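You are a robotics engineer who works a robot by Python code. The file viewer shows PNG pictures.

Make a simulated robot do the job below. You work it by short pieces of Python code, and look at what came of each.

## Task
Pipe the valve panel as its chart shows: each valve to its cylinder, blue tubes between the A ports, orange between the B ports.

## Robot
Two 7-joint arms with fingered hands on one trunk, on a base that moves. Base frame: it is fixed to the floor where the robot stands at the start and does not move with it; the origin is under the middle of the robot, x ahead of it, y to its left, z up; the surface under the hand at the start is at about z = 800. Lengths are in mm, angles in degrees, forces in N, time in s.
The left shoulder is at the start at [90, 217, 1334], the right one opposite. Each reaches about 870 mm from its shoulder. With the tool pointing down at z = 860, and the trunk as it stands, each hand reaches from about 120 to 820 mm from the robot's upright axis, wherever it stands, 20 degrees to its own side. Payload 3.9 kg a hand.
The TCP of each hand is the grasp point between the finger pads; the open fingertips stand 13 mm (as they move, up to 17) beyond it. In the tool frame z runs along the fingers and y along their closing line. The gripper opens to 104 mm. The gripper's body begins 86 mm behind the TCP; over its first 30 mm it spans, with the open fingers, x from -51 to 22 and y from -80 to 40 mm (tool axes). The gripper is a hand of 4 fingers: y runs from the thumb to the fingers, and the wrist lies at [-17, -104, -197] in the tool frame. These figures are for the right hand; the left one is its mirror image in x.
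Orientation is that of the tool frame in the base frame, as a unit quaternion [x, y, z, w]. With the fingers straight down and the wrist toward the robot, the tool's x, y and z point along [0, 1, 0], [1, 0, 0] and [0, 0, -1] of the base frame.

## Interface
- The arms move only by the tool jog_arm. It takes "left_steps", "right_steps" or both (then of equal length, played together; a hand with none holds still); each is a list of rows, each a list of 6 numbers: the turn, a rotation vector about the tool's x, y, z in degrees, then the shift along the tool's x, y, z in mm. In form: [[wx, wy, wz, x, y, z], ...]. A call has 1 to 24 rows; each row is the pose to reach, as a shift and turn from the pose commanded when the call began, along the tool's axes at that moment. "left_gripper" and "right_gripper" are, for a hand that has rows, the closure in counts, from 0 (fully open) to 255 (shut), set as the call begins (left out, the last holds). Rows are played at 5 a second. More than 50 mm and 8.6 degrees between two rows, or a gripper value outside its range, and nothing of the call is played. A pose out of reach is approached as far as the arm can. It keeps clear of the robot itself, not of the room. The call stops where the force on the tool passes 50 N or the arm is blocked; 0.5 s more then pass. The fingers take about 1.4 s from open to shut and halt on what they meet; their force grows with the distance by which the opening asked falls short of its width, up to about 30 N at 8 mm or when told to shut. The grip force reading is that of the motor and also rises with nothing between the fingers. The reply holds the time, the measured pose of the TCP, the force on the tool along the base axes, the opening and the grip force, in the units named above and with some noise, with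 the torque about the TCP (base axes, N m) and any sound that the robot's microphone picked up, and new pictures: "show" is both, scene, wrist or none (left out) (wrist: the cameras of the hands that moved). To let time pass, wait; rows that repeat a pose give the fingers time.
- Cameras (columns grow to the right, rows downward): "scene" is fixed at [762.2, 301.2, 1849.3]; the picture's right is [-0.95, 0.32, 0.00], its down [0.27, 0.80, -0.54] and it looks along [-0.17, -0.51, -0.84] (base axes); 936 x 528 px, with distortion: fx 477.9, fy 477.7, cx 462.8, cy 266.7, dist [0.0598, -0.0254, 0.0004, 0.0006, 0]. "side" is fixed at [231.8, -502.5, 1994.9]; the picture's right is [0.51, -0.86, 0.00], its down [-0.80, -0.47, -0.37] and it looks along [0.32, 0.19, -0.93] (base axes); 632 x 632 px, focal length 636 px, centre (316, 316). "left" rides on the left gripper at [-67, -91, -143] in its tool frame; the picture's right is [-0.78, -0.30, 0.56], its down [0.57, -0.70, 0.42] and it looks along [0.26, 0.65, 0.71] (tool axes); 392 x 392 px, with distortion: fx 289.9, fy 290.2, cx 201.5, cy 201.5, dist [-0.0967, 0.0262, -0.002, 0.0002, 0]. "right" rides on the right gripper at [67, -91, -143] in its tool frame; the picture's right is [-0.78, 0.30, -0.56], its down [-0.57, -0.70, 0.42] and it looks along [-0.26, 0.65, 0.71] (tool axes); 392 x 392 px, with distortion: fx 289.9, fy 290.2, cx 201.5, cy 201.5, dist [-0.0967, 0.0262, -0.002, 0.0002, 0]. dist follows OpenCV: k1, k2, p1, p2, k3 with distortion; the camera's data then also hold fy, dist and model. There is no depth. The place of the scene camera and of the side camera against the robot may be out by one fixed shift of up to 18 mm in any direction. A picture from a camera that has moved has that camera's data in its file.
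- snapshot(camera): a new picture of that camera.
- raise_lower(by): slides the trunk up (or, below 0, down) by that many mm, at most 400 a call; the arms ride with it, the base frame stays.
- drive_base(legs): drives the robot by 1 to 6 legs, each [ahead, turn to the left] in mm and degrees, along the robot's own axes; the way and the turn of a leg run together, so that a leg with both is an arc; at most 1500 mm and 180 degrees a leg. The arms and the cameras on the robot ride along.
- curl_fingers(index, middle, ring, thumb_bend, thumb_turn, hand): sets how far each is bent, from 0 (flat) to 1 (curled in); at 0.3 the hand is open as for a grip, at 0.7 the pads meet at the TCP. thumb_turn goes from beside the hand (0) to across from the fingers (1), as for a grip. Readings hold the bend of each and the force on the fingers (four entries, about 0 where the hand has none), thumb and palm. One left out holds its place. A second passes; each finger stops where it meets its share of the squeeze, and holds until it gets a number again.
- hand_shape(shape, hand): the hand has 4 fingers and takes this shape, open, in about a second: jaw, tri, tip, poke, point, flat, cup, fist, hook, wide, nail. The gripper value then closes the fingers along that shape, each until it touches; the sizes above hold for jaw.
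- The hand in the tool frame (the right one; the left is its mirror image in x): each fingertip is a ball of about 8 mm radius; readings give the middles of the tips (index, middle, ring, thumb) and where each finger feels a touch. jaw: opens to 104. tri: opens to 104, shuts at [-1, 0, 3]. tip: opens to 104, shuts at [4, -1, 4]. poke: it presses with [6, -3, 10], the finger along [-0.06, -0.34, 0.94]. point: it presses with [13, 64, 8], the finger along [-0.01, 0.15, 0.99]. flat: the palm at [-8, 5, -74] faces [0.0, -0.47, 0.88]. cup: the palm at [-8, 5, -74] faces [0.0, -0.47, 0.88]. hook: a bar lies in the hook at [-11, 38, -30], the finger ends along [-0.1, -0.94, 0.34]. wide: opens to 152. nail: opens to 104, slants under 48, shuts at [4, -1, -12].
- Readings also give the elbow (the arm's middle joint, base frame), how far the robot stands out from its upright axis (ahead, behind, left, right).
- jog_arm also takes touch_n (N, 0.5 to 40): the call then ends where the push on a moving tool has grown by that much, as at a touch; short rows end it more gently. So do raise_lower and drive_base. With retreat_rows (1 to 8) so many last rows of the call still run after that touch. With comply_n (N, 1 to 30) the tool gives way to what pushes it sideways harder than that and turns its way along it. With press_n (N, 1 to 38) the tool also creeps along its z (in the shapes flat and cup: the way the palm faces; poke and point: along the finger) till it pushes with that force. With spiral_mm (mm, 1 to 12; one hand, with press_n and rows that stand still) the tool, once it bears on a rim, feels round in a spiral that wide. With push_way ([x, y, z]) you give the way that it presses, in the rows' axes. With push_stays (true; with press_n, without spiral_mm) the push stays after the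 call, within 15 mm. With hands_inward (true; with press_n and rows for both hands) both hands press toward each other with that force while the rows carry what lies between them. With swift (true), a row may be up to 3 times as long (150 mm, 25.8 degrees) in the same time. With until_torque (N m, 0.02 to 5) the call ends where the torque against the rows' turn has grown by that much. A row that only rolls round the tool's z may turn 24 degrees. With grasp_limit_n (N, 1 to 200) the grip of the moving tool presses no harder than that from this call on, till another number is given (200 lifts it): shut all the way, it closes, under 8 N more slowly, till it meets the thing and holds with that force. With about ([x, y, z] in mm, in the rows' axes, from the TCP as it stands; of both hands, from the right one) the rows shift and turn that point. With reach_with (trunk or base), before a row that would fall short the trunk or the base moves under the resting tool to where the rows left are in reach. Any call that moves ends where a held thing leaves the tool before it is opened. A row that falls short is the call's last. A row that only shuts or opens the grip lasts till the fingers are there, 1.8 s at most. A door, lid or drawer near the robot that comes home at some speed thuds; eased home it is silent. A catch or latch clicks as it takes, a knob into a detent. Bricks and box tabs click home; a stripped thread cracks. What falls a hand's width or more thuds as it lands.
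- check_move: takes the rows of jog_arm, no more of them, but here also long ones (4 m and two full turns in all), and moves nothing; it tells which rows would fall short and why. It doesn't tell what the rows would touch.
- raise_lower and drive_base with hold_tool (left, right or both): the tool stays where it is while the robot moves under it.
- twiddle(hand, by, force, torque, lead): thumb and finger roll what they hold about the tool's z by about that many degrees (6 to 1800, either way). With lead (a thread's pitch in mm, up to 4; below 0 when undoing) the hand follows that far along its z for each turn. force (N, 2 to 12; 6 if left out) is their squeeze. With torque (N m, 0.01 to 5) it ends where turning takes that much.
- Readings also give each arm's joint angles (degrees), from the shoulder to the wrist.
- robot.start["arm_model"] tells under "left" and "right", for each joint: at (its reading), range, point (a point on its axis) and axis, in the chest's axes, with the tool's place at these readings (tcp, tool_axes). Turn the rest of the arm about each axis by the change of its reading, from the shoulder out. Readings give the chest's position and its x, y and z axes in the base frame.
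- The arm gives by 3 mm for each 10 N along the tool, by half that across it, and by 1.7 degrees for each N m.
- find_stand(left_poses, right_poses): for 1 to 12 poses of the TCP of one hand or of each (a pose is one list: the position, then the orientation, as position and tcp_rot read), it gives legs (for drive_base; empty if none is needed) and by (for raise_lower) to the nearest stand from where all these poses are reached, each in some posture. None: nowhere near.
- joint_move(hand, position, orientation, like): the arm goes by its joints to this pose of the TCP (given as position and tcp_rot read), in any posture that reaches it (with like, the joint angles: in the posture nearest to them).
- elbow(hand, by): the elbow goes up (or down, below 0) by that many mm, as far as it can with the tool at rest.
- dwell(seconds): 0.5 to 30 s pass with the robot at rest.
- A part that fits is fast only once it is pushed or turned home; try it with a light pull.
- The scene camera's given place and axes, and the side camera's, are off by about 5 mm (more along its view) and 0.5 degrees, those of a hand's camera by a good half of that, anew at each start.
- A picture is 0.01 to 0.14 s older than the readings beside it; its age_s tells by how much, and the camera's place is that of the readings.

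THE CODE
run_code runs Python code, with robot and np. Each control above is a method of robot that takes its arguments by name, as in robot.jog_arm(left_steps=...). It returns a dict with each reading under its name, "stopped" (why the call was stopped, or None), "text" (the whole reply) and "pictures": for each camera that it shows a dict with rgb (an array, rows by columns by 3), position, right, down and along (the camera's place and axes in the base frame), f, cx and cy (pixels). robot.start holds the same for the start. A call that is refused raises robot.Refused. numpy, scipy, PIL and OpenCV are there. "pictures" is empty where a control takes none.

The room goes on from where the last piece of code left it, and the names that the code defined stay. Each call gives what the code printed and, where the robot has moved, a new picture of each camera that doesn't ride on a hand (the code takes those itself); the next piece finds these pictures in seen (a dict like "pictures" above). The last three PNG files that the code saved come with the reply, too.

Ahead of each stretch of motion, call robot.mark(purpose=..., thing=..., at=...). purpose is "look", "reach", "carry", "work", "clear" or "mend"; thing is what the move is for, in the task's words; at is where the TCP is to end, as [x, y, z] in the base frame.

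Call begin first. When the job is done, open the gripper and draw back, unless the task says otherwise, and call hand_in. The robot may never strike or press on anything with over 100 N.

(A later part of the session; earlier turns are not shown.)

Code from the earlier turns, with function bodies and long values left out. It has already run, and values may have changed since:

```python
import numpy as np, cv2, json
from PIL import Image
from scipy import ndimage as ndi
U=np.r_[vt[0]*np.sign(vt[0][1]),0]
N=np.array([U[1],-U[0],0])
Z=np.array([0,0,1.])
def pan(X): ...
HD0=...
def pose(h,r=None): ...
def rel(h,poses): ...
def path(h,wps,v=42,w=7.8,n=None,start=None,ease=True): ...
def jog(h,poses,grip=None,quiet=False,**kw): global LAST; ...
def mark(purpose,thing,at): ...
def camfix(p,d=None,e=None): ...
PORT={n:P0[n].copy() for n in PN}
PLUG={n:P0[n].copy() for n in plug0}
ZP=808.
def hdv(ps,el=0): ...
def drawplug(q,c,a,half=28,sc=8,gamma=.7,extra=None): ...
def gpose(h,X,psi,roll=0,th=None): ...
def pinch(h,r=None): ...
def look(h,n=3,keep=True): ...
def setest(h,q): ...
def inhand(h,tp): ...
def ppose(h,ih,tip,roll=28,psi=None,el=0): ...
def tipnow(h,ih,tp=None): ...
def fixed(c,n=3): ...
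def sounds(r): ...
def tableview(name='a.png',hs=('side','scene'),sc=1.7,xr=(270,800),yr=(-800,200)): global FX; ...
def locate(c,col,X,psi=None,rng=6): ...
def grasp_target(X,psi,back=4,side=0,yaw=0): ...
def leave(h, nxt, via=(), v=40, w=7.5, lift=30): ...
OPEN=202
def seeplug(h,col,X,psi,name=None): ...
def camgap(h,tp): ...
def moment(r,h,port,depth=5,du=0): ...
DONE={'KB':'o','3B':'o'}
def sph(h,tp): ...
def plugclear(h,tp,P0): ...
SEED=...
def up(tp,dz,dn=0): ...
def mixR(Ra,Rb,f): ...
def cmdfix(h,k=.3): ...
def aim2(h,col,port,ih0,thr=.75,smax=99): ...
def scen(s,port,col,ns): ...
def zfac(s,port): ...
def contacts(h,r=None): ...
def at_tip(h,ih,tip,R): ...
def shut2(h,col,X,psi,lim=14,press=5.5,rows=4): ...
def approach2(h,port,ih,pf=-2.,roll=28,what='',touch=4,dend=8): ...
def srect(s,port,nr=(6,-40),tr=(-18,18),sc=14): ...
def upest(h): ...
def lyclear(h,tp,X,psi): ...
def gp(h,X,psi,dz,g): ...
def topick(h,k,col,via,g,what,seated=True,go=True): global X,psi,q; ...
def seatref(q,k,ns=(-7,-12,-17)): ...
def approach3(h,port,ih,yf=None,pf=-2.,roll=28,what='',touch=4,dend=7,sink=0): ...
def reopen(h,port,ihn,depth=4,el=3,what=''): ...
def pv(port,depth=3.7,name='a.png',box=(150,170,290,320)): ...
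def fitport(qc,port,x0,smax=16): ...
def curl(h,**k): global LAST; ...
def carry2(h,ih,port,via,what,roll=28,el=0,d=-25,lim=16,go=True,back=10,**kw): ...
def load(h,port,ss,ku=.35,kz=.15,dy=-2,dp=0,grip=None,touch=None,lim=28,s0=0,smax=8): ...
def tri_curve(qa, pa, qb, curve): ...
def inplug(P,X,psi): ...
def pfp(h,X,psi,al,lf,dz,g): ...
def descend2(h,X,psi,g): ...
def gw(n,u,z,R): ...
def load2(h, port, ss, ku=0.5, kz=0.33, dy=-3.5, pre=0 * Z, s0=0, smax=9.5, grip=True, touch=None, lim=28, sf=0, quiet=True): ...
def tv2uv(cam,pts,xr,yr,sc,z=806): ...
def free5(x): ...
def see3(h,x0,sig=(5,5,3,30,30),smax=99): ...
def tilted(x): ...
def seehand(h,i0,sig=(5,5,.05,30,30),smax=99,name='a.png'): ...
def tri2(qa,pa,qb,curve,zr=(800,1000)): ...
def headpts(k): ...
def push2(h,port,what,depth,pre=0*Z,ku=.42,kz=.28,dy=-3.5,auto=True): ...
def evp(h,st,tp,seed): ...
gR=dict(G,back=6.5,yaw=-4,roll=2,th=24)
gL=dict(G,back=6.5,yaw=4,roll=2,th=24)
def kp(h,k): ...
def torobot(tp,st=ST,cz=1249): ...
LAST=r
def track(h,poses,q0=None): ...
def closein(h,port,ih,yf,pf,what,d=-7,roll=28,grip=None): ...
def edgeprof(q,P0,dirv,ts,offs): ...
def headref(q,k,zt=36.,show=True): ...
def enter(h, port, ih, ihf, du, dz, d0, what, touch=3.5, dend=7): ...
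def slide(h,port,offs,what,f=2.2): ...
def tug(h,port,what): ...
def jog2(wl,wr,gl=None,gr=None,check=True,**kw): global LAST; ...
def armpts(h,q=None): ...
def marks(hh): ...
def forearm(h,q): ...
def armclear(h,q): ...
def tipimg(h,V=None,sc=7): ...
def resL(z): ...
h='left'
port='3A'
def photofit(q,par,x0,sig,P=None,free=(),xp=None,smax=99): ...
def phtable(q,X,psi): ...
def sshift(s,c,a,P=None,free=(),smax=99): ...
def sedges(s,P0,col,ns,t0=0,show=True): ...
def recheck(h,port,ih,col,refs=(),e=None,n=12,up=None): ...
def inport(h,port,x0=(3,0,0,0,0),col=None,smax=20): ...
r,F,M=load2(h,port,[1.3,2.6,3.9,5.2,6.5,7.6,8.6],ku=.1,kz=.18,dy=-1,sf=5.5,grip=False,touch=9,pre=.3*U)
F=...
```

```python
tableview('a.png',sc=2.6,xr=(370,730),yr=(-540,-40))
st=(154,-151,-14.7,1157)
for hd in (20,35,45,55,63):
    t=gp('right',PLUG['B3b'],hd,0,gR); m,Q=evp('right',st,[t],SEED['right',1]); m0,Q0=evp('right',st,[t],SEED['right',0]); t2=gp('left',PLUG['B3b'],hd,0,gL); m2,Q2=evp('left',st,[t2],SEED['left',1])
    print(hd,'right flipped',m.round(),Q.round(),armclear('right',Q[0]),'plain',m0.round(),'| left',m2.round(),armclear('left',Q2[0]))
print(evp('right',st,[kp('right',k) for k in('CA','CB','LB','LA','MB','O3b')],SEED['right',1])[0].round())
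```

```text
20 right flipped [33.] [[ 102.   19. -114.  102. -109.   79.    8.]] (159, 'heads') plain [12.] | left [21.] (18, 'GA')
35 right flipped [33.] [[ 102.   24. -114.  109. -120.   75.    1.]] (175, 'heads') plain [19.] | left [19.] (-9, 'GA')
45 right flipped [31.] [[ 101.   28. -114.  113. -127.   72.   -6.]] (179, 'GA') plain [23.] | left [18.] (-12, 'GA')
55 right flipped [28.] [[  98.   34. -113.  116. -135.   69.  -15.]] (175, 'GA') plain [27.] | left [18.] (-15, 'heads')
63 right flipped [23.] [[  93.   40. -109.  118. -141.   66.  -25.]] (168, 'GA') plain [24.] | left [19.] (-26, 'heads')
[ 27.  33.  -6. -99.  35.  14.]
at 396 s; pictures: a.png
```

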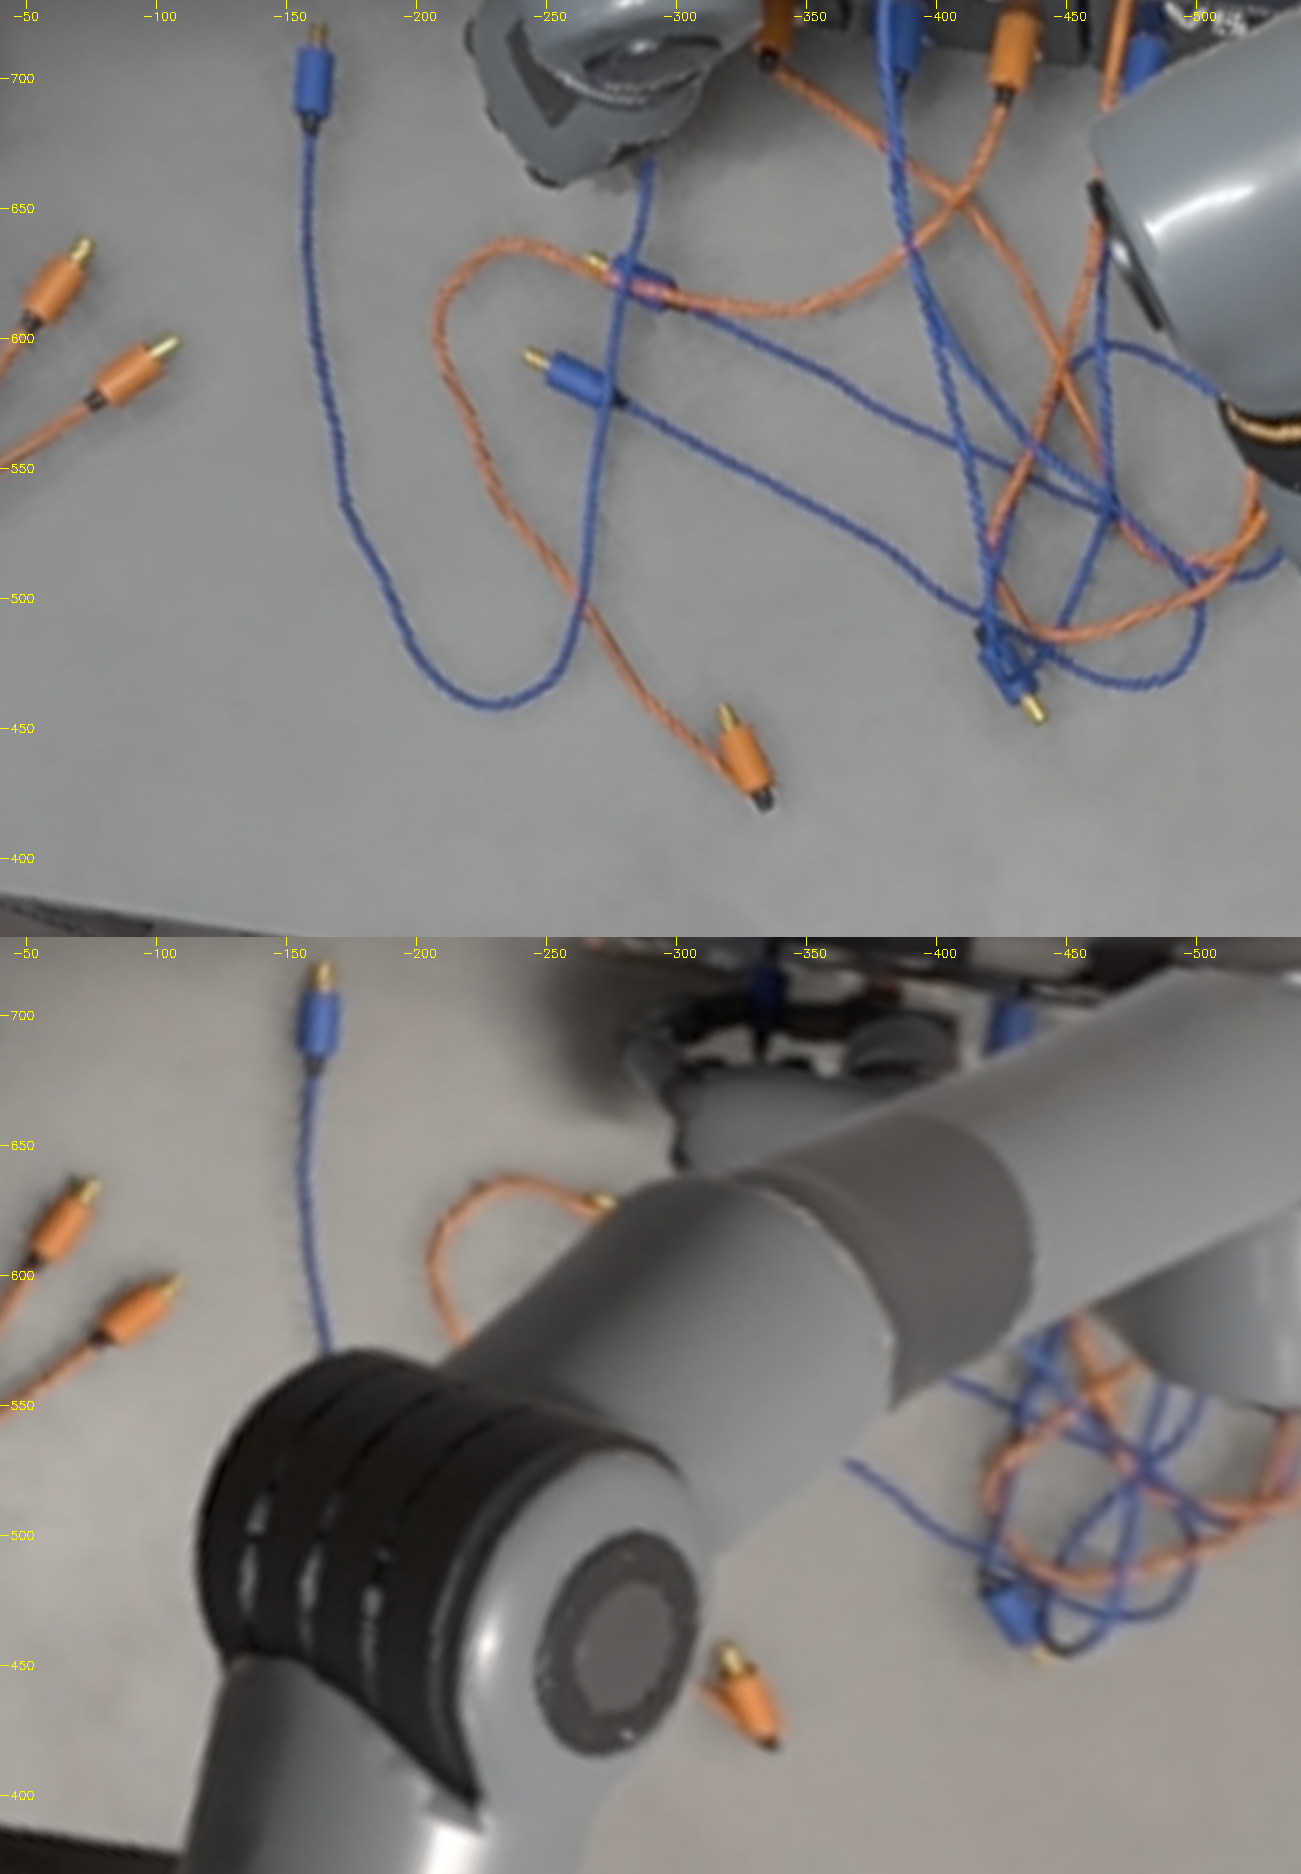

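```python
PLUG['B2a'],HD0['B2a']=locate('side','b',np.array([698,-160,ZP]),-2); locate('scene','b',np.array([698,-160,ZP]),-2)
def body(h,tp,q):
    a,ra=sph(h,tp); b,rb=forearm(h,q); return np.vstack([a,b]),np.r_[ra,rb]
def armgap(wl,wr):
    n=max(len(wl),len(wr)); wl=list(wl)+[wl[-1]]*(n-len(wl)); wr=list(wr)+[wr[-1]]*(n-len(wr))
    Tl,Tr=track('left',wl),track('right',wr); out=[]
    for i in range(n):
        a,ra=body('left',wl[i],Tl[i,5:]); b,rb=body('right',wr[i],Tr[i,5:]); out.append(int((np.linalg.norm(a[:,None]-b[None],axis=2)-ra[:,None]-rb[None]).min()))
    print('arm gap',out); print('  left room',min(armclear('left',t[5:]) for t in Tl),'margin',Tl[:,3].min().round(),'err',Tl[:,4].max().round(1),'| right room',min(armclear('right',t[5:]) for t in Tr),'margin',Tr[:,3].min().round(),'err',Tr[:,4].max().round(1)); return min(out)
tL=gpose('left',np.array([590,215,990.]),-15,6,24)
wl=leave('left',[tL],via=[(np.array([610,-220,925.]),mixR(pose('left')[1],tL[1],.25))],v=46)
g=dict(gR,back=6); tg=gp('right',PLUG['B2a'],HD0['B2a'],14,g); p,R=pose('right')
wr=[(p,R)]*5+path('right',[(np.array([500,-420,1010.]),mixR(R,tg[1],.45)),(np.array([610,-215,915.]),mixR(R,tg[1],.92)),up(tg,30,-14),tg],v=45)
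print(len(wl),len(wr)); armgap(wl,wr); print(camgap('right',tg),armclear('right',track('right',wr+[up(tg,-14)])[-1,5:]))
tk=ppose('right',np.array([5,2.5,-3,8,0]),PORT['KA']+10.7*N); print(plugclear('right',tk,PORT['KB']),plugclear('right',tk,PORT['GB']))
tk=ppose('right',np.array([5,2.5,-3,8,0]),PORT['MB']+10.7*N); print(plugclear('right',tk,PORT['GA']))
```

```text
plug [ 697.03 -161.69   -4.3 ] pan [-44. 129.] [41]
  plug [ 697.16 -161.1    -1.77] pan [-44. 130.] [41]
18 20
arm gap [133, 132, 130, 125, 123, 103, 76, 64, 54, 47, 42, 42, 48, 61, 81, 107, 132, 153, 163, 168]
  left room (9, 'plate') margin 2.0 err 20.9 | right room (29, 'heads') margin 5.0 err 0.0
('cam n max', np.float64(-15.8), 'z', np.float64(971.0), np.float64(1006.0), 'u', np.float64(212.0)) (29, 'heads')
(np.float64(18.2), 2) (np.float64(36.3), 5)
(np.float64(9.0), 2)
at 396 s; pictures: none, as the robot has not moved
```

```python
for P_,hd,ro in (((590,215,990),-15,6),((630,215,930),-15,15),((650,200,900),-20,12),((640,200,950),-25,25)):
    tL=gpose('left',np.array(P_,float),hd,ro,24)
    wl=leave('left',[tL],via=[(np.array([620,-220,915.]),mixR(pose('left')[1],tL[1],.25))],v=46)
    T=track('left',wl); print(P_,T[:,3].round().astype(int),T[-1,5:].round(),robot.check_move(left_steps=rel('left',wl))['text'].split('\n')[0]); armgap(wl,wr)
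print(track('right',wr)[:,3].round())
```

```text
(590, 215, 990) [38 38 38 37 36 33 31 30 24 18 12  7  3  2  2  2  2  2] [  97.  145. -103.  141. -116.   80.  -55.] every row is in reach
arm gap [133, 132, 130, 125, 125, 108, 86, 74, 63, 54, 48, 46, 50, 63, 82, 108, 132, 153, 163, 168]
  left room (9, 'plate') margin 2.0 err 20.1 | right room (29, 'heads') margin 5.0 err 0.0
(630, 215, 930) [38 38 38 37 36 34 33 31 25 20 15 12 10  9  9 11 13 11] [  96.  136. -114.  128. -113.   68.  -52.] every row is in reach
arm gap [133, 132, 130, 125, 126, 110, 90, 86, 83, 80, 77, 75, 75, 81, 93, 112, 128, 140, 155, 164]
  left room (9, 'plate') margin 9.0 err 0.0 | right room (29, 'heads') margin 5.0 err 0.0
(650, 200, 900) [38 38 38 37 36 34 33 30 23 18 14 11 10 10 13 16 18] [  96.  127. -119.  126. -119.   63.  -47.] every row is in reach
arm gap [133, 132, 130, 125, 126, 110, 95, 93, 92, 92, 93, 94, 98, 105, 118, 126, 121, 112, 123, 133]
  left room (9, 'plate') margin 10.0 err 0.0 | right room (29, 'heads') margin 5.0 err 0.0
(640, 200, 950) [38 38 38 37 36 36 35 27 21 16 12 10 10 12 15 11 10] [  95.  137. -111.  122.  -96.   63.  -73.] every row is in reach
arm gap [133, 132, 130, 125, 129, 118, 107, 108, 109, 111, 114, 119, 128, 142, 162, 177, 178, 163, 156, 156]
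  left room (9, 'plate') margin 10.0 err 0.0 | right room (29, 'heads') margin 5.0 err 0.0
[ 8.  8.  8.  8.  8.  7.  6.  5.  5.  6.  6.  7.  9. 10. 12. 14. 16. 18. 16. 14.]
at 396 s; pictures: scene, side
```

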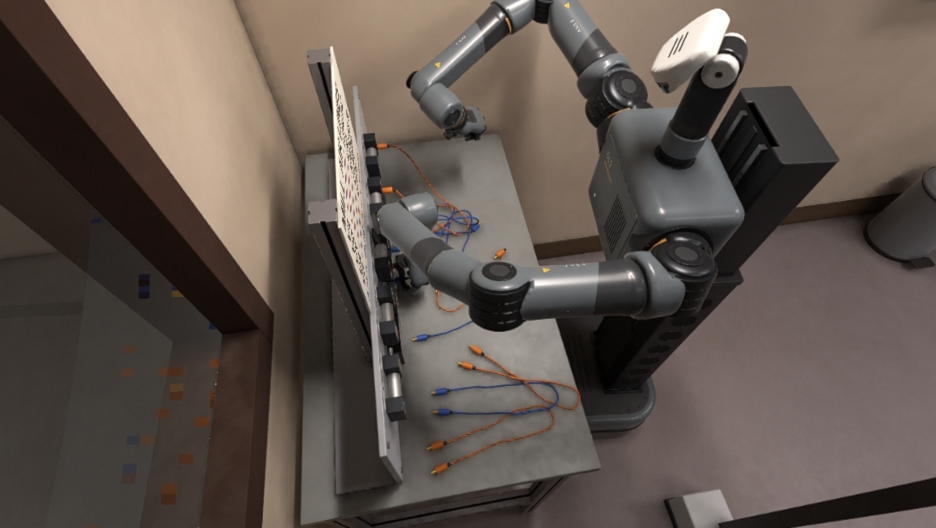

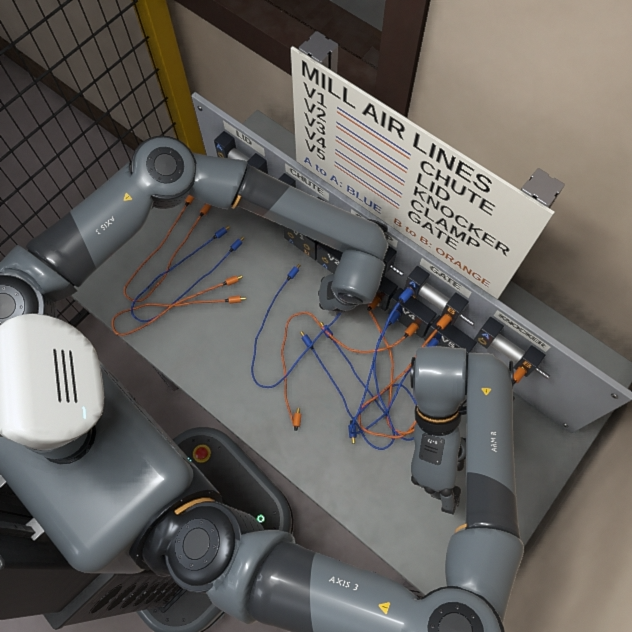

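```python
tL=gpose('left',np.array([650,190,900.]),-20,12,24)
wl=leave('left',[tL],via=[(np.array([620,-220,915.]),mixR(pose('left')[1],tL[1],.25))],v=46)
print(armgap(wl,wr)); cmdfix('left'); h='right'; port='KA'
mark('reach','free end of the blue tube of V3 A',gp(h,PLUG['B2a'],HD0['B2a'],0,g)[0])
r=jog2(wl,wr,gl=OPEN,gr=OPEN)
print(armclear('right',r['right_joint angles']))
q,X,psi=seeplug(h,'b',PLUG['B2a'],HD0['B2a']); X,psi=phtable(q,X,psi); print('pinch off',(pinch(h)-grasp_target(X,psi,g['back'])[0]).round(1))
Image.fromarray(np.hstack([drawplug(q,X,hdv(psi),half=45,sc=6,gamma=.55),cv2.resize(q['rgb'],(540,540))])).save('a.png')
```

```text
arm gap [133, 132, 130, 125, 126, 110, 93, 91, 89, 88, 88, 88, 91, 97, 109, 116, 111, 103, 114, 124]
  left room (9, 'plate') margin 10.0 err 0.0 | right room (29, 'heads') margin 5.0 err 0.0
88
check every row is in reach ('table', (np.float64(37.5), 0, 1), 'panel', (np.float64(-2.7), 0, 5)) ('table', (np.float64(12.5), 19, 0), 'panel', (np.float64(15.7), 19, 19))
t=400.2 stop=None left pos=[650.3 187.2 882.7] pan=[-143.4  466.7  882.7] F=[-0.1, 1.7, -0.6] T=[-0.04, 0.01, 0.01] w=23.1 gf=0.2 ff=[0.0, 0.0, 0.0, 0.0, 0.0, 0.1]
   tips [-8.6, 18.3, -11.9] [-0.9, -20.2, -13.0] q [94.9, 125.0, -118.2, 126.6, -120.0, 63.2, -44.3] chest z 1158.3
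   extra {"left joints allow a turn about the tool's z of": [160.0, -260.0], "right joints allow a turn about the tool's z of": [210.0, -110.0]}
t=400.2 stop=None right pos=[ 688.1 -164.8  808.9] pan=[-52.5 124.6 808.9] F=[-0.1, -0.4, 0.2] T=[0.01, -0.01, 0.01] w=22.0 gf=0.1 ff=[0.1, 0.1, 0.0, 0.1, 0.0, 0.1]
   tips [8.7, 18.3, -11.4] [-0.8, -19.9, -12.7] q [91.8, -7.8, -99.3, 44.4, -102.6, 95.1, -4.8] chest z 1158.3
   extra {"left joints allow a turn about the tool's z of": [160.0, -260.0], "right joints allow a turn about the tool's z of": [210.0, -110.0]}
(30, 'heads')
  reg ['2A', '2B'] shift [ 0.81  0.1  -0.12  0.   -0.01  0.  ] res [0. 0.]
  plug [ 696.91 -160.59   -4.11] pan [-44. 130.] [26]
  photo [ 697.07 -160.72   -4.53] 1.5
pinch off [-1.1 -3.6 13.2]
at 400 s; pictures: scene, side, a.png
```

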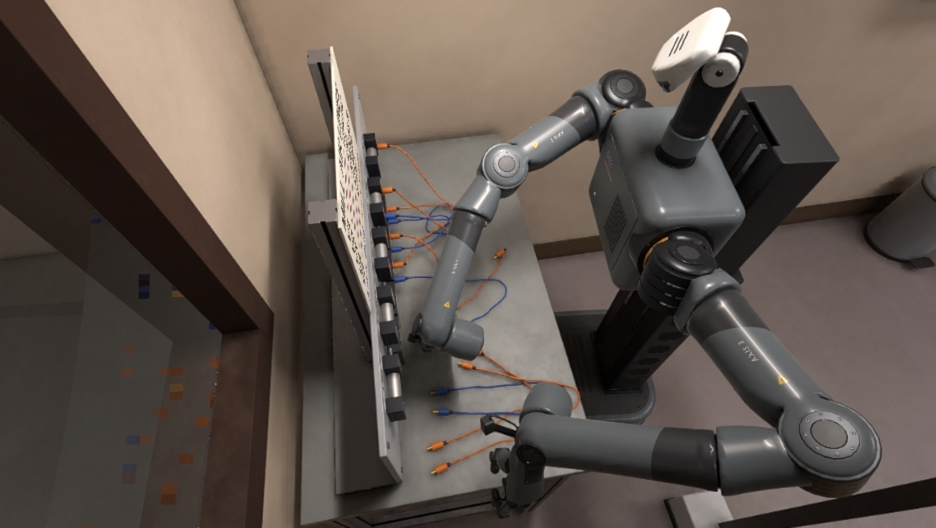

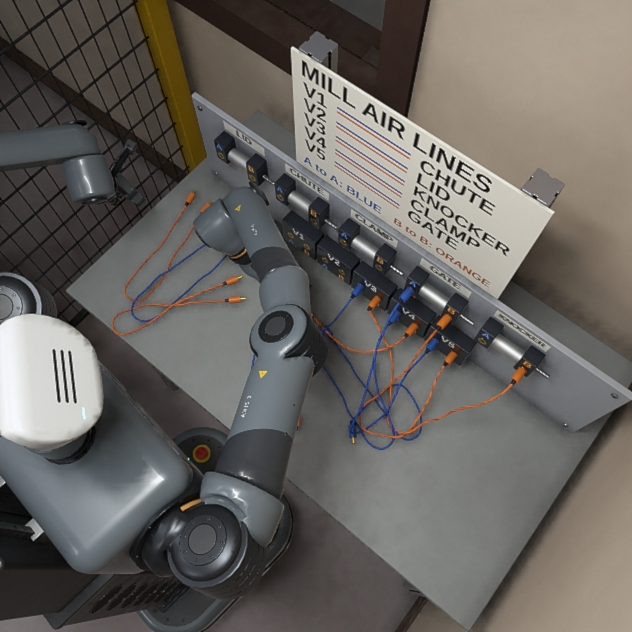

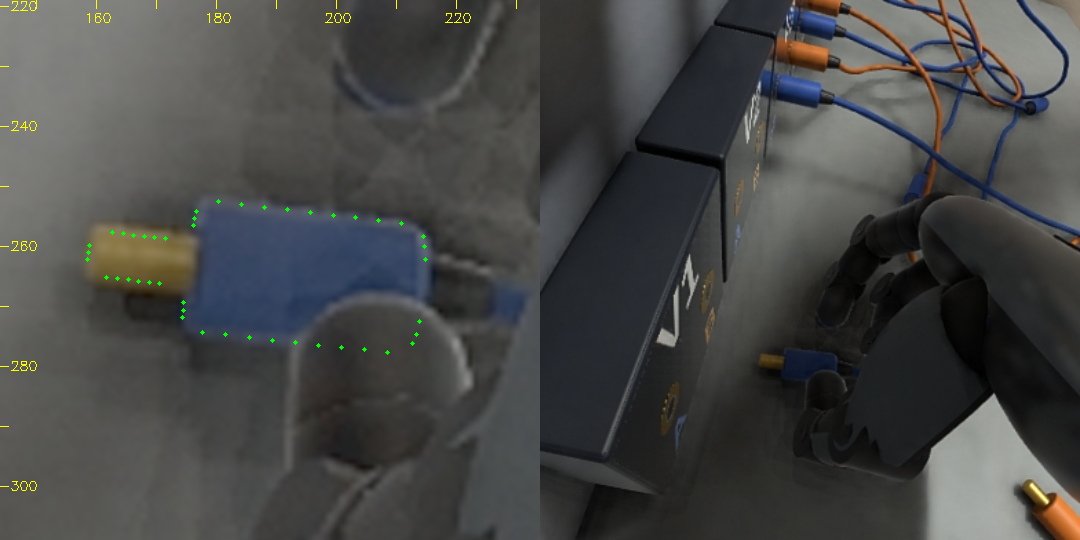

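```python
V_B2a=q
r=descend2(h,X,psi,g)
q,ih,im=shut2(h,'b',X,psi,lim=16)
Image.fromarray(im).save('a.png')
ihc=np.r_[ih[:2],-1.5,ih[3]+1,ih[4]]
via=[((635,-235,905),.25),((575,-385,1010),.6),((585,-505,1005),.9)]
w=carry2(h,ihc,'KA',via,'blue tube of V3 A to KNOCKER port A',d=-35,back=0,go=False)
print([pan(a)[0].round().tolist() for a,b in w]); T=track(h,w); print(T[:,[1,3]].round().T,[armclear(h,t[5:]) for t in T])
```

```text
t=402.3 stop=stopped in row 8 (right hand): the force on the tool changed by as much as was asked; the commanded pose now lies on the row's line, as far along as the tool got right pos=[ 692.5 -159.1  796.4] pan=[-49.  130.9 796.4] F=[-0.7, 0.7, 0.8] T=[0.01, -0.03, -0.03] w=22.3 gf=0.0 ff=[0.5, 0.0, 0.0, 0.0, 0.3, 0.1]
   tips [9.6, 18.7, -11.6] [-0.8, -19.9, -12.7] q [85.7, -10.1, -90.9, 40.2, -114.4, 98.2, -6.9] chest z 1156.8
   extra {'right_touch': [[3.6, 21.3, -5.1], None, None, None], "right joints allow a turn about the tool's z of": [210.0, -220.0], 'stopped in row 8 (right hand)': "the force on the tool changed by as much as was asked; the commanded pose now lies on the row's line, as far along as the tool got"}
   pinch height 1.2 off [1.1 2.1] [[3.6, 21.3, -5.1], None, None, None]
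t=404.0 stop=None right pos=[ 691.8 -158.8  795.1] pan=[-49.7 131.  795.1] F=[1.9, -0.4, 5.9] T=[0.01, 0.05, -0.02] w=9.0 gf=16.2 ff=[13.6, 0.0, 0.0, 0.0, 19.2, 0.1]
   tips [8.6, 7.9, -12.9] [0.9, -13.7, -15.2] q [85.6, -10.3, -91.0, 39.9, -114.5, 98.0, -6.8] chest z 1156.8
   extra {'left_mean force': [0.08, 0.18, 0.22], 'right_mean force': [0.8, 0.25, 4.45], 'right_touch': [[6.4, 3.9, -12.8], None, None, [0.9, -8.1, -10.7]], "right joints allow a turn about the tool's z of": [210.0, -140.0]}
  plug [ 696.14 -155.11   -3.95] pan [-46. 135.] [14]
  gripped [4.12 3.43 0.54 4.91 0.64] [array([ 0.1, -6.1,  0.9]), array([-1.4,  6.7, -2.5])]
16
check: every row is in reach
right fingertips at the last pose, as now bent (base frame): [[620.0, -557.0, 970.0], [591.0, -550.0, 1006.0], [575.0, -539.0, 1009.0], [623.0, -537.0, 981.0]] ('table', (np.float64(1.9), 0, 0), 'panel', (np.float64(15.4), 0, 19))
[[-50.0, 131.0, 799.0], [-50.0, 131.0, 808.0], [-59.0, 118.0, 826.0], [-73.0, 94.0, 856.0], [-86.0, 68.0, 885.0], [-97.0, 39.0, 912.0], [-108.0, 11.0, 939.0], [-119.0, -19.0, 965.0], [-128.0, -51.0, 989.0], [-132.0, -87.0, 1007.0], [-128.0, -127.0, 1010.0], [-120.0, -167.0, 1009.0], [-109.0, -207.0, 1007.0], [-92.0, -241.0, 997.0], [-72.0, -254.0, 975.0], [-62.0, -258.0, 963.0]]
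[[ -51.  -54.  -82. -124. -165. -205. -242. -279. -316. -353. -386. -411. -427. -434. -433. -432.]
 [  13.   14.   14.   12.   10.   10.    9.    8.    8.   10.   13.   17.   22.   26.   30.   31.]] [(29, 'heads'), (29, 'heads'), (39, 'heads'), (63, 'heads'), (90, 'heads'), (109, 'chart'), (119, 'chart'), (129, 'chart'), (138, 'chart'), (128, 'wall'), (95, 'wall'), (70, 'wall'), (54, 'wall'), (47, 'wall'), (48, 'wall'), (49, 'wall')]
at 404 s; pictures: scene, side, a.png
```

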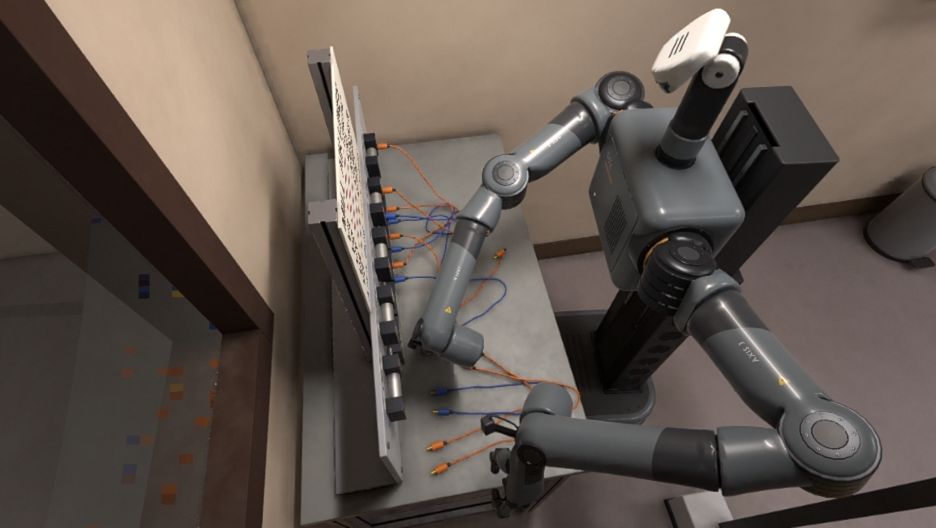

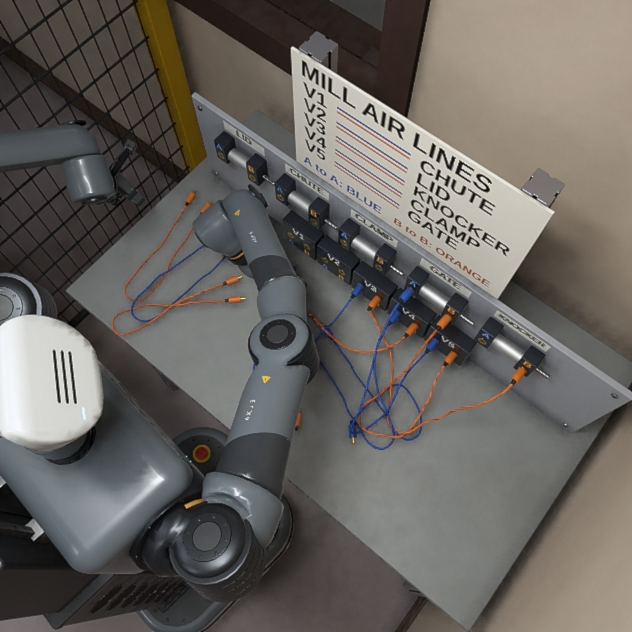

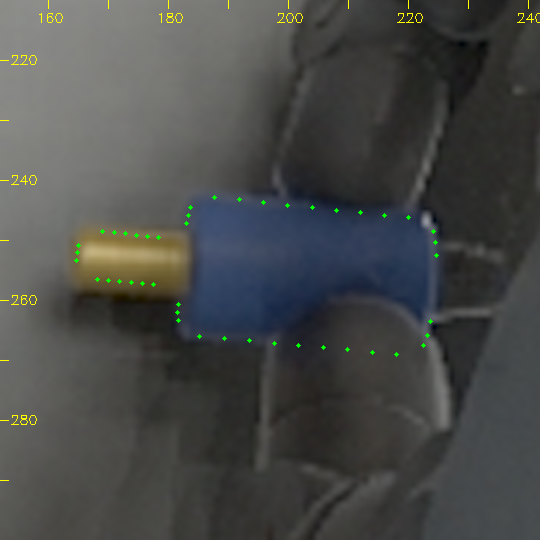

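```python
r=carry2(h,ihc,'KA',via,'blue tube of V3 A to KNOCKER port A',d=-35,back=0)
print(contacts(h))
ih[2]=.75*upest(h)-.5
q,x,im=aim2(h,'b',port,ih,thr=.7); headref(q,port)
s=fixed('scene',12); t_,a_=tipnow(h,x); rel_=(pan(t_)-pan(PORT[port]))[0]; zf=zfac(s,port)[0]; ap=rel_[1]+zf*rel_[2]; sl=a_@U+zf*a_@Z
print(scen(s,port,'p',rel_[0]-np.array([1.5,3.5,5.5,7.5])),'expected pin',round(ap-4.5*sl,2),'upper edge',round(ap-14.5*sl-7*np.hypot(1,zf)+.6,2),zf); sedges(s,PORT[port],'b',rel_[0]-np.array([13.,14.5,16]),t0=ap)
Image.fromarray(im).save('a.png'); Image.fromarray(srect(s,port,nr=(6,-70))).save('b.png')
```

```text
16
check: every row is in reach
right fingertips at the last pose, as now bent (base frame): [[620.0, -557.0, 970.0], [591.0, -550.0, 1006.0], [575.0, -539.0, 1009.0], [623.0, -537.0, 981.0]] ('table', (np.float64(1.9), 0, 0), 'panel', (np.float64(15.4), 0, 19))
t=407.9 stop=None right pos=[ 621.1 -541.8  963.4] pan=[ -61.3 -258.3  963.4] F=[-1.3, -0.2, 0.6] T=[0.02, 0.01, -0.04] w=5.4 gf=7.0 ff=[7.3, 0.1, 0.1, 0.0, 7.2, 0.0]
   tips [8.1, 8.0, -12.2] [-1.1, -15.2, -12.8] q [82.5, 83.3, -82.1, 102.9, -92.9, 80.5, -30.1] chest z 1157.3
   extra {'right_touch': [[6.5, 3.3, -10.3], None, None, [1.0, -8.5, -10.3]], "right joints allow a turn about the tool's z of": [210.0, -110.0]}
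[array([ 1.4, -5.6, -1.3]), array([-1.1,  7.1, -2.8])]
  reg ['KA'] shift [-0.15  0.54 -0.02  0.01  0.    0.  ] res [0.]
  edge [ 4.6  3.8 -2.   9.2  2.1] photo [ 4.6   3.39 -2.06  9.44  2.15] rms 3.3 
  tip rel port [-34.66   1.73  -0.3 ] axis [2.5 3. ]
   head KA top edges [-16.71  13.91] centre -1.4 width 30.61
[(3.0, 35), (3.1, 45), (3.1, 47), (3.1, 40)] expected pin 2.06 upper edge -7.12 -0.9898091717395454
   edges [-5.04 12.42] centre 3.69 width 17.5 levels [101.  26. 104.]
at 408 s; pictures: scene, side, a.png, b.png
```

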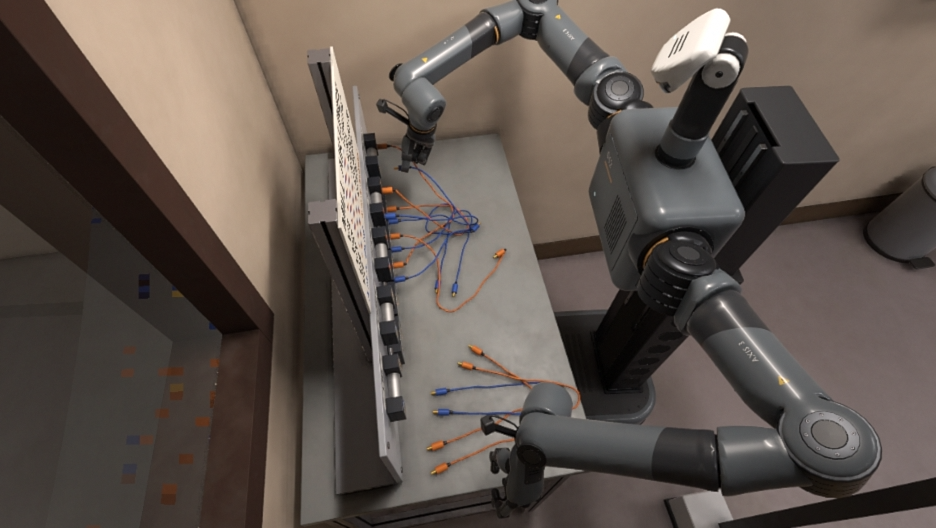

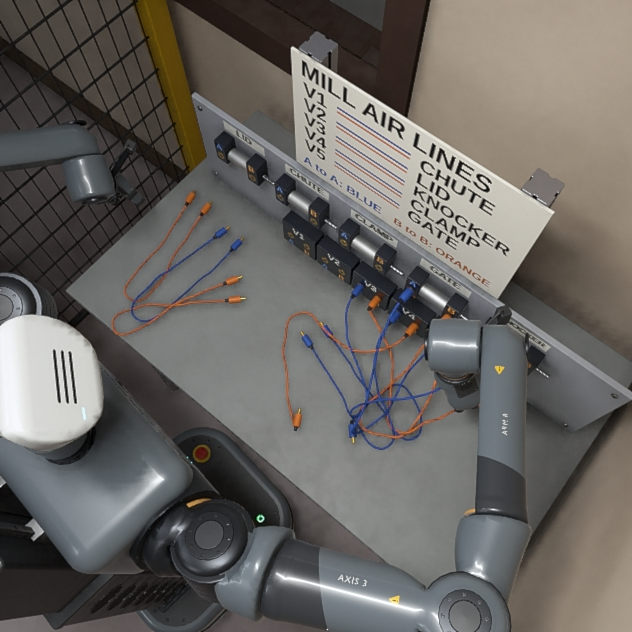

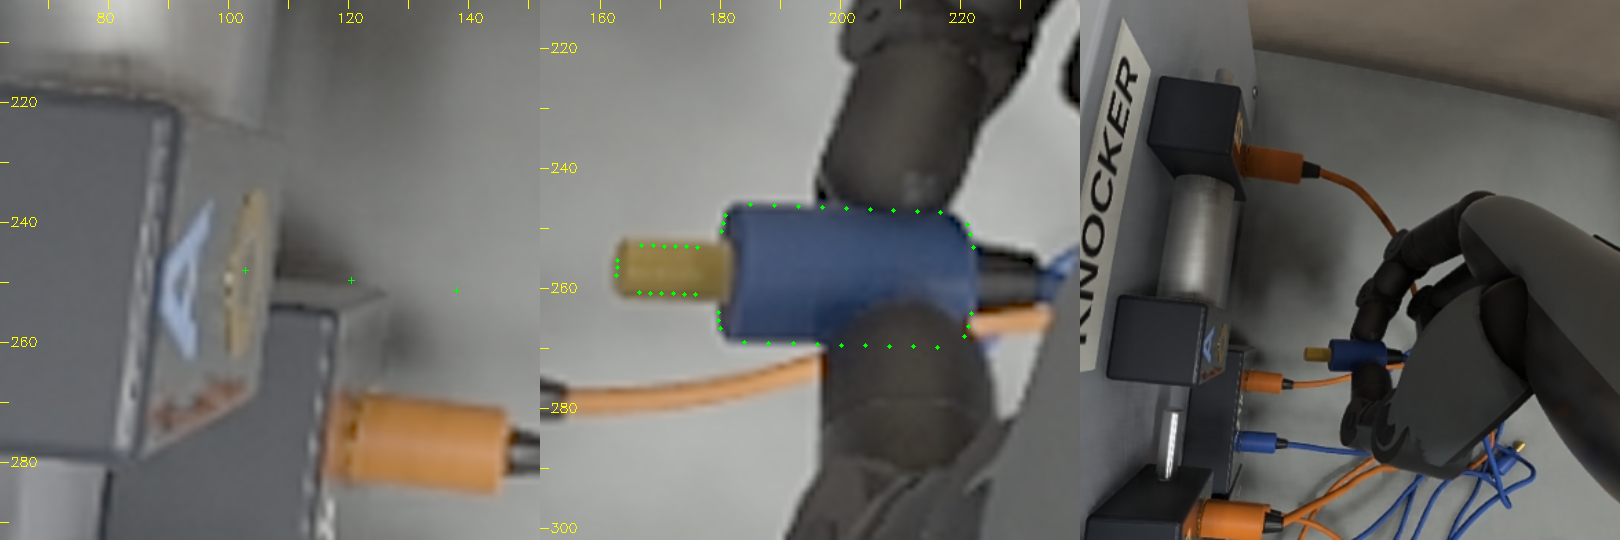

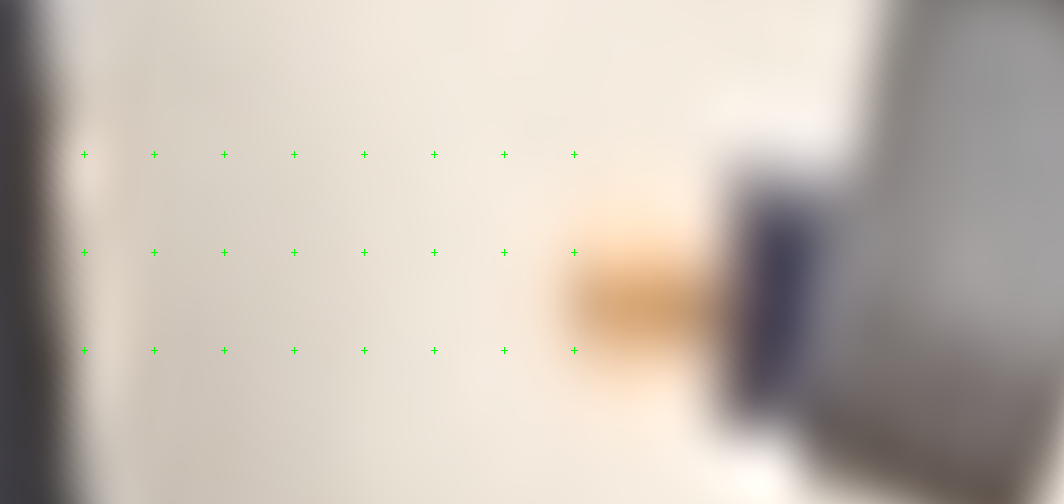

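```python
def headref(q,k,zt=36.,show=True):
    ts=np.arange(-19,19.01,.1); I=edgeprof(q,PORT[k]+zt*Z,U,ts,[n*N for n in(6,9,12,15,18,21)]); g_=np.abs(np.gradient(ndi.gaussian_filter1d(I,3)))
    def edge(c,wd):
        m=np.abs(ts-c)<wd; i=np.where(m)[0][g_[m].argmax()]; sl=slice(max(i-6,0),i+7); return float(g_[sl]@ts[sl]/g_[sl].sum())
    sg=1 if k[1]=='A' else -1
    e1=edge(sg*13.5,4); e2=edge(e1-sg*26.9,1.2); c=(e1+e2)/2
    if show: print('   head',k,'edges',round(e1,2),round(e2,2),'centre',round(c,2))
    return c
headref(q,port)
ih=x.copy(); LAST[h+'_position']-=.9*Z
ihf=closein(h,port,ih,9,-1,'blue tube of V3 A to KNOCKER port A')
x,rel_,qc=recheck(h,port,ih,'b',())
```

```text
head KA edges 13.91 -12.21 centre 0.85
  at home ('cam n max', np.float64(25.5), 'z', np.float64(1145.0), np.float64(1176.0), 'u', np.float64(-266.0)) ('table', (np.float64(156.9), 0, 1), 'panel', (np.float64(1.2), 0, 5))
t=409.5 stop=None right pos=[ 651.4 -545.9  962.6] pan=[ -30.7 -257.7  962.6] F=[-0.5, 0.0, -0.3] T=[0.02, 0.0, 0.01] w=5.4 gf=7.1 ff=[7.2, 0.1, 0.1, 0.1, 6.9, 0.0]
   tips [8.1, 8.0, -12.2] [-1.1, -15.2, -12.8] q [83.1, 77.5, -81.8, 95.3, -93.0, 82.2, -28.5] chest z 1157.3
   extra {'right_touch': [[5.6, 2.6, -11.1], None, None, [0.9, -8.8, -11.5]], "right joints allow a turn about the tool's z of": [360.0, -240.0]}
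   [array([ 0.4, -4.7, -0.9]), array([-1.6,  7.4, -1.8])]
  in hand [ 4.97  3.49 -2.09  9.54  1.58] 2.6 tip [-3.85  0.14 -0.46] axis [-0.8  2.3] contacts up -1.4
   head KA edges 13.09 -14.01 centre -0.46
   edges [-6.69 12.39] centre 2.85 width 19.1 levels [100.  33. 101.]
  du 0.91 scene pin [(0.5, 8), (0.5, 12), (0.3, 13), (0.5, 11)] expected pin 1.6 body 2.13 upper edge -7.12 zf -0.99
at 409 s; pictures: scene, side, a.png
```

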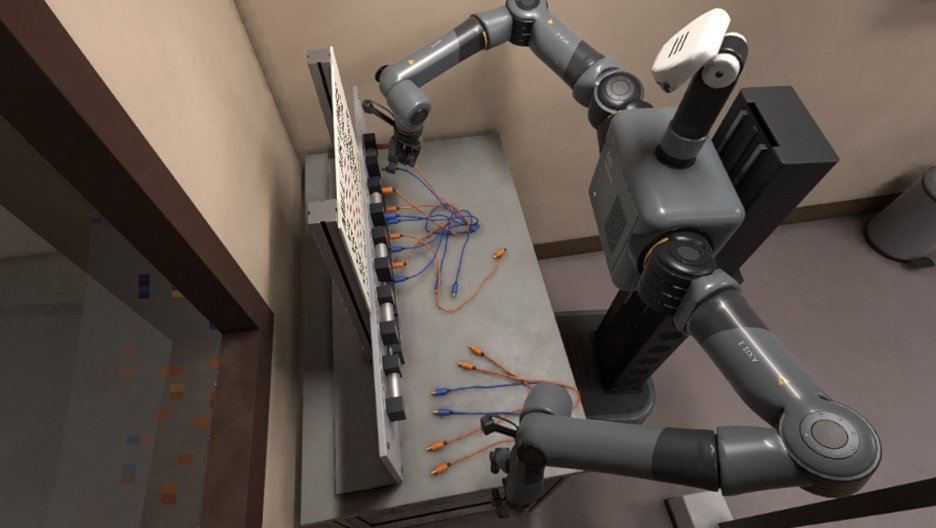

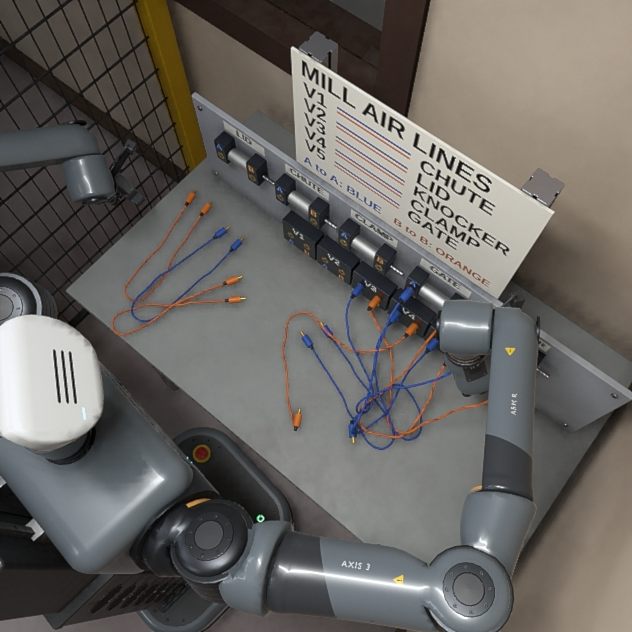

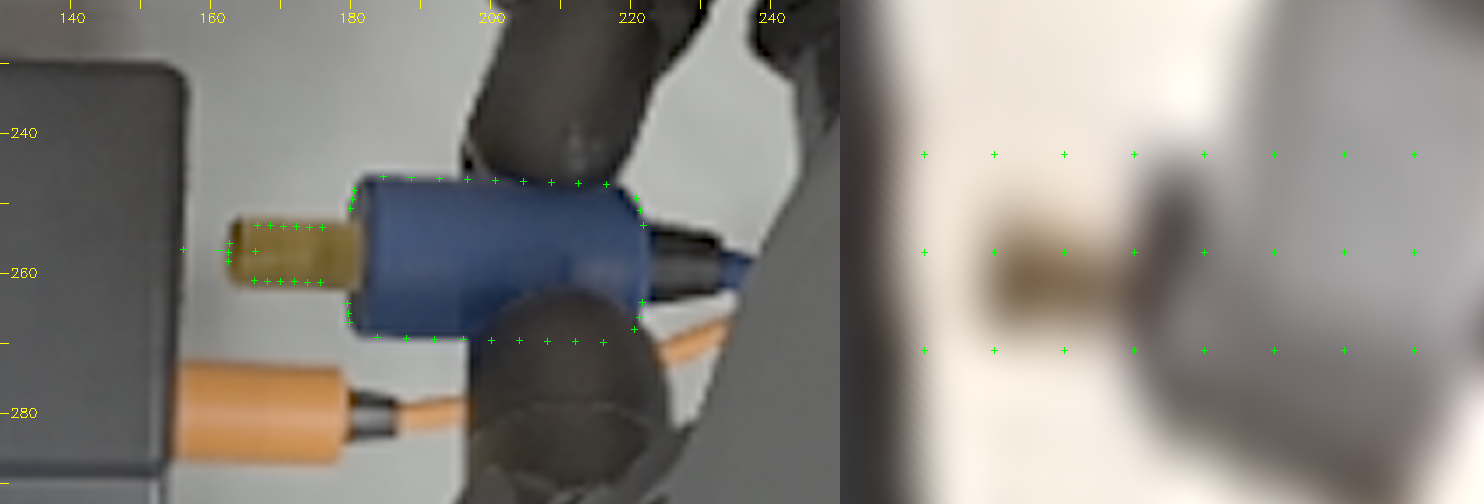

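```python
def enter(h,port,ih,ihf,du,dz,d0,what,touch=3.5,dend=7):
    p,R=pose(h); t_,a_=tipnow(h,ih); t0=t_-du*U-dz*Z-d0*N; w=[]
    ds=[d for d in(-9,-6.5,-4.5,-2.8,-1.3,.1,1.5,2.8,4.2,5.6,7,8.4) if d0+.5<d<=dend+.1]
    for i,d in enumerate(ds):
        f=1 if d>-4 else min(1,(i+1)/2); g=np.clip((d-2.2)/3,0,1); i2=ih.copy(); i2[3:]=ih[3:]*(1-g)+ihf[3:]*g
        w.append(at_tip(h,i2,t0+d*N+(1-f)*(du*U+dz*Z),R))
    mark('work',what,p+(10.7-d0)*N-du*U-dz*Z)
    r=jog(h,w,touch_n=touch); moment(r,h,port,depth=3); print('  ',contacts(h)); return r
def inport(h,port,ih,col=None):
    # the plug as the hand sees it, against the port's line
    V=look(h,3,keep=False); qc=camfix(V); qc['tp']=V['tcp']; setest(h,qc)
    x,pf,P,rms=photofit(qc,inhand(h,qc['tp']),ih,[5,5,.05,30,5],smax=19); t_,a_=tipnow(h,x); rel_=(pan(t_)-pan(PORT[port]))[0]
    print('  in hand',x.round(1),round(rms,1),'tip',rel_.round(1),'axis',np.degrees([a_@U,a_@Z]).round(1),camgap(h,qc['tp'])[1])
    c,a=inhand(h,qc['tp'])(x); s=fixed('scene',10)
    if col: sedges(s,PORT[port],col,rel_[0]-np.array([13.,14.5,16])); print('   upper edge if in line',round(-7*np.hypot(1,zfac(s,port)[0])+.6,1))
    Image.fromarray(np.hstack([drawplug(qc,c,a,half=42,sc=6,gamma=.55,extra=np.array([PORT[port]-k*N for k in(0,15,30,45)])),srect(s,port)])).save('a.png'); return x,rel_,qc
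ih=x.copy()
r=enter(h,port,ih,np.r_[ih[:3],10,-.5],.9,-.55,rel_[0],'blue tube of V3 A into KNOCKER port A')
x,rel_,qc=inport(h,port,ih,'b')
```

```text
t=412.0 stop=stopped in row 8 (right hand): the force on the tool changed by as much as was asked; the commanded pose now lies on the row's line, as far along as the tool got right pos=[ 659.4 -547.6  965.2] pan=[ -22.5 -258.2  965.2] F=[-0.9, 0.0, 0.2] T=[-0.01, 0.02, -0.04] w=5.0 gf=16.1 ff=[14.3, 0.1, 0.1, 0.1, 13.8, 0.0]
   tips [8.1, 8.0, -12.2] [-1.6, -14.4, -12.8] q [83.2, 76.4, -81.6, 93.3, -92.9, 82.5, -29.4] chest z 1157.3
   extra {'right_touch': [[4.9, 2.6, -8.3], None, None, [0.1, -8.7, -7.7]], "right joints allow a turn about the tool's z of": [360.0, -240.0], 'stopped in row 8 (right hand)': "the force on the tool changed by as much as was asked; the commanded pose now lies on the row's line, as far along as the tool got"}
   F n,u,z [-0.9 -0.1  0.2] moment about tip n,u,z [-14.  32. -35.] []
   [array([ 1. , -4.7, -3.7]), array([-0.8,  7.4, -5.5])]
  in hand [ 4.2  3.2 -2.2  9.8 -2.1] 8.2 tip [ 3.6 -0.5  1.2] axis [ 1.2 -0.9] 19.7
   edges [-8.76  9.45] centre 0.35 width 18.2 levels [95. 26. 98.]
   upper edge if in line -9.2
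at 412 s; pictures: scene, side, a.png
```

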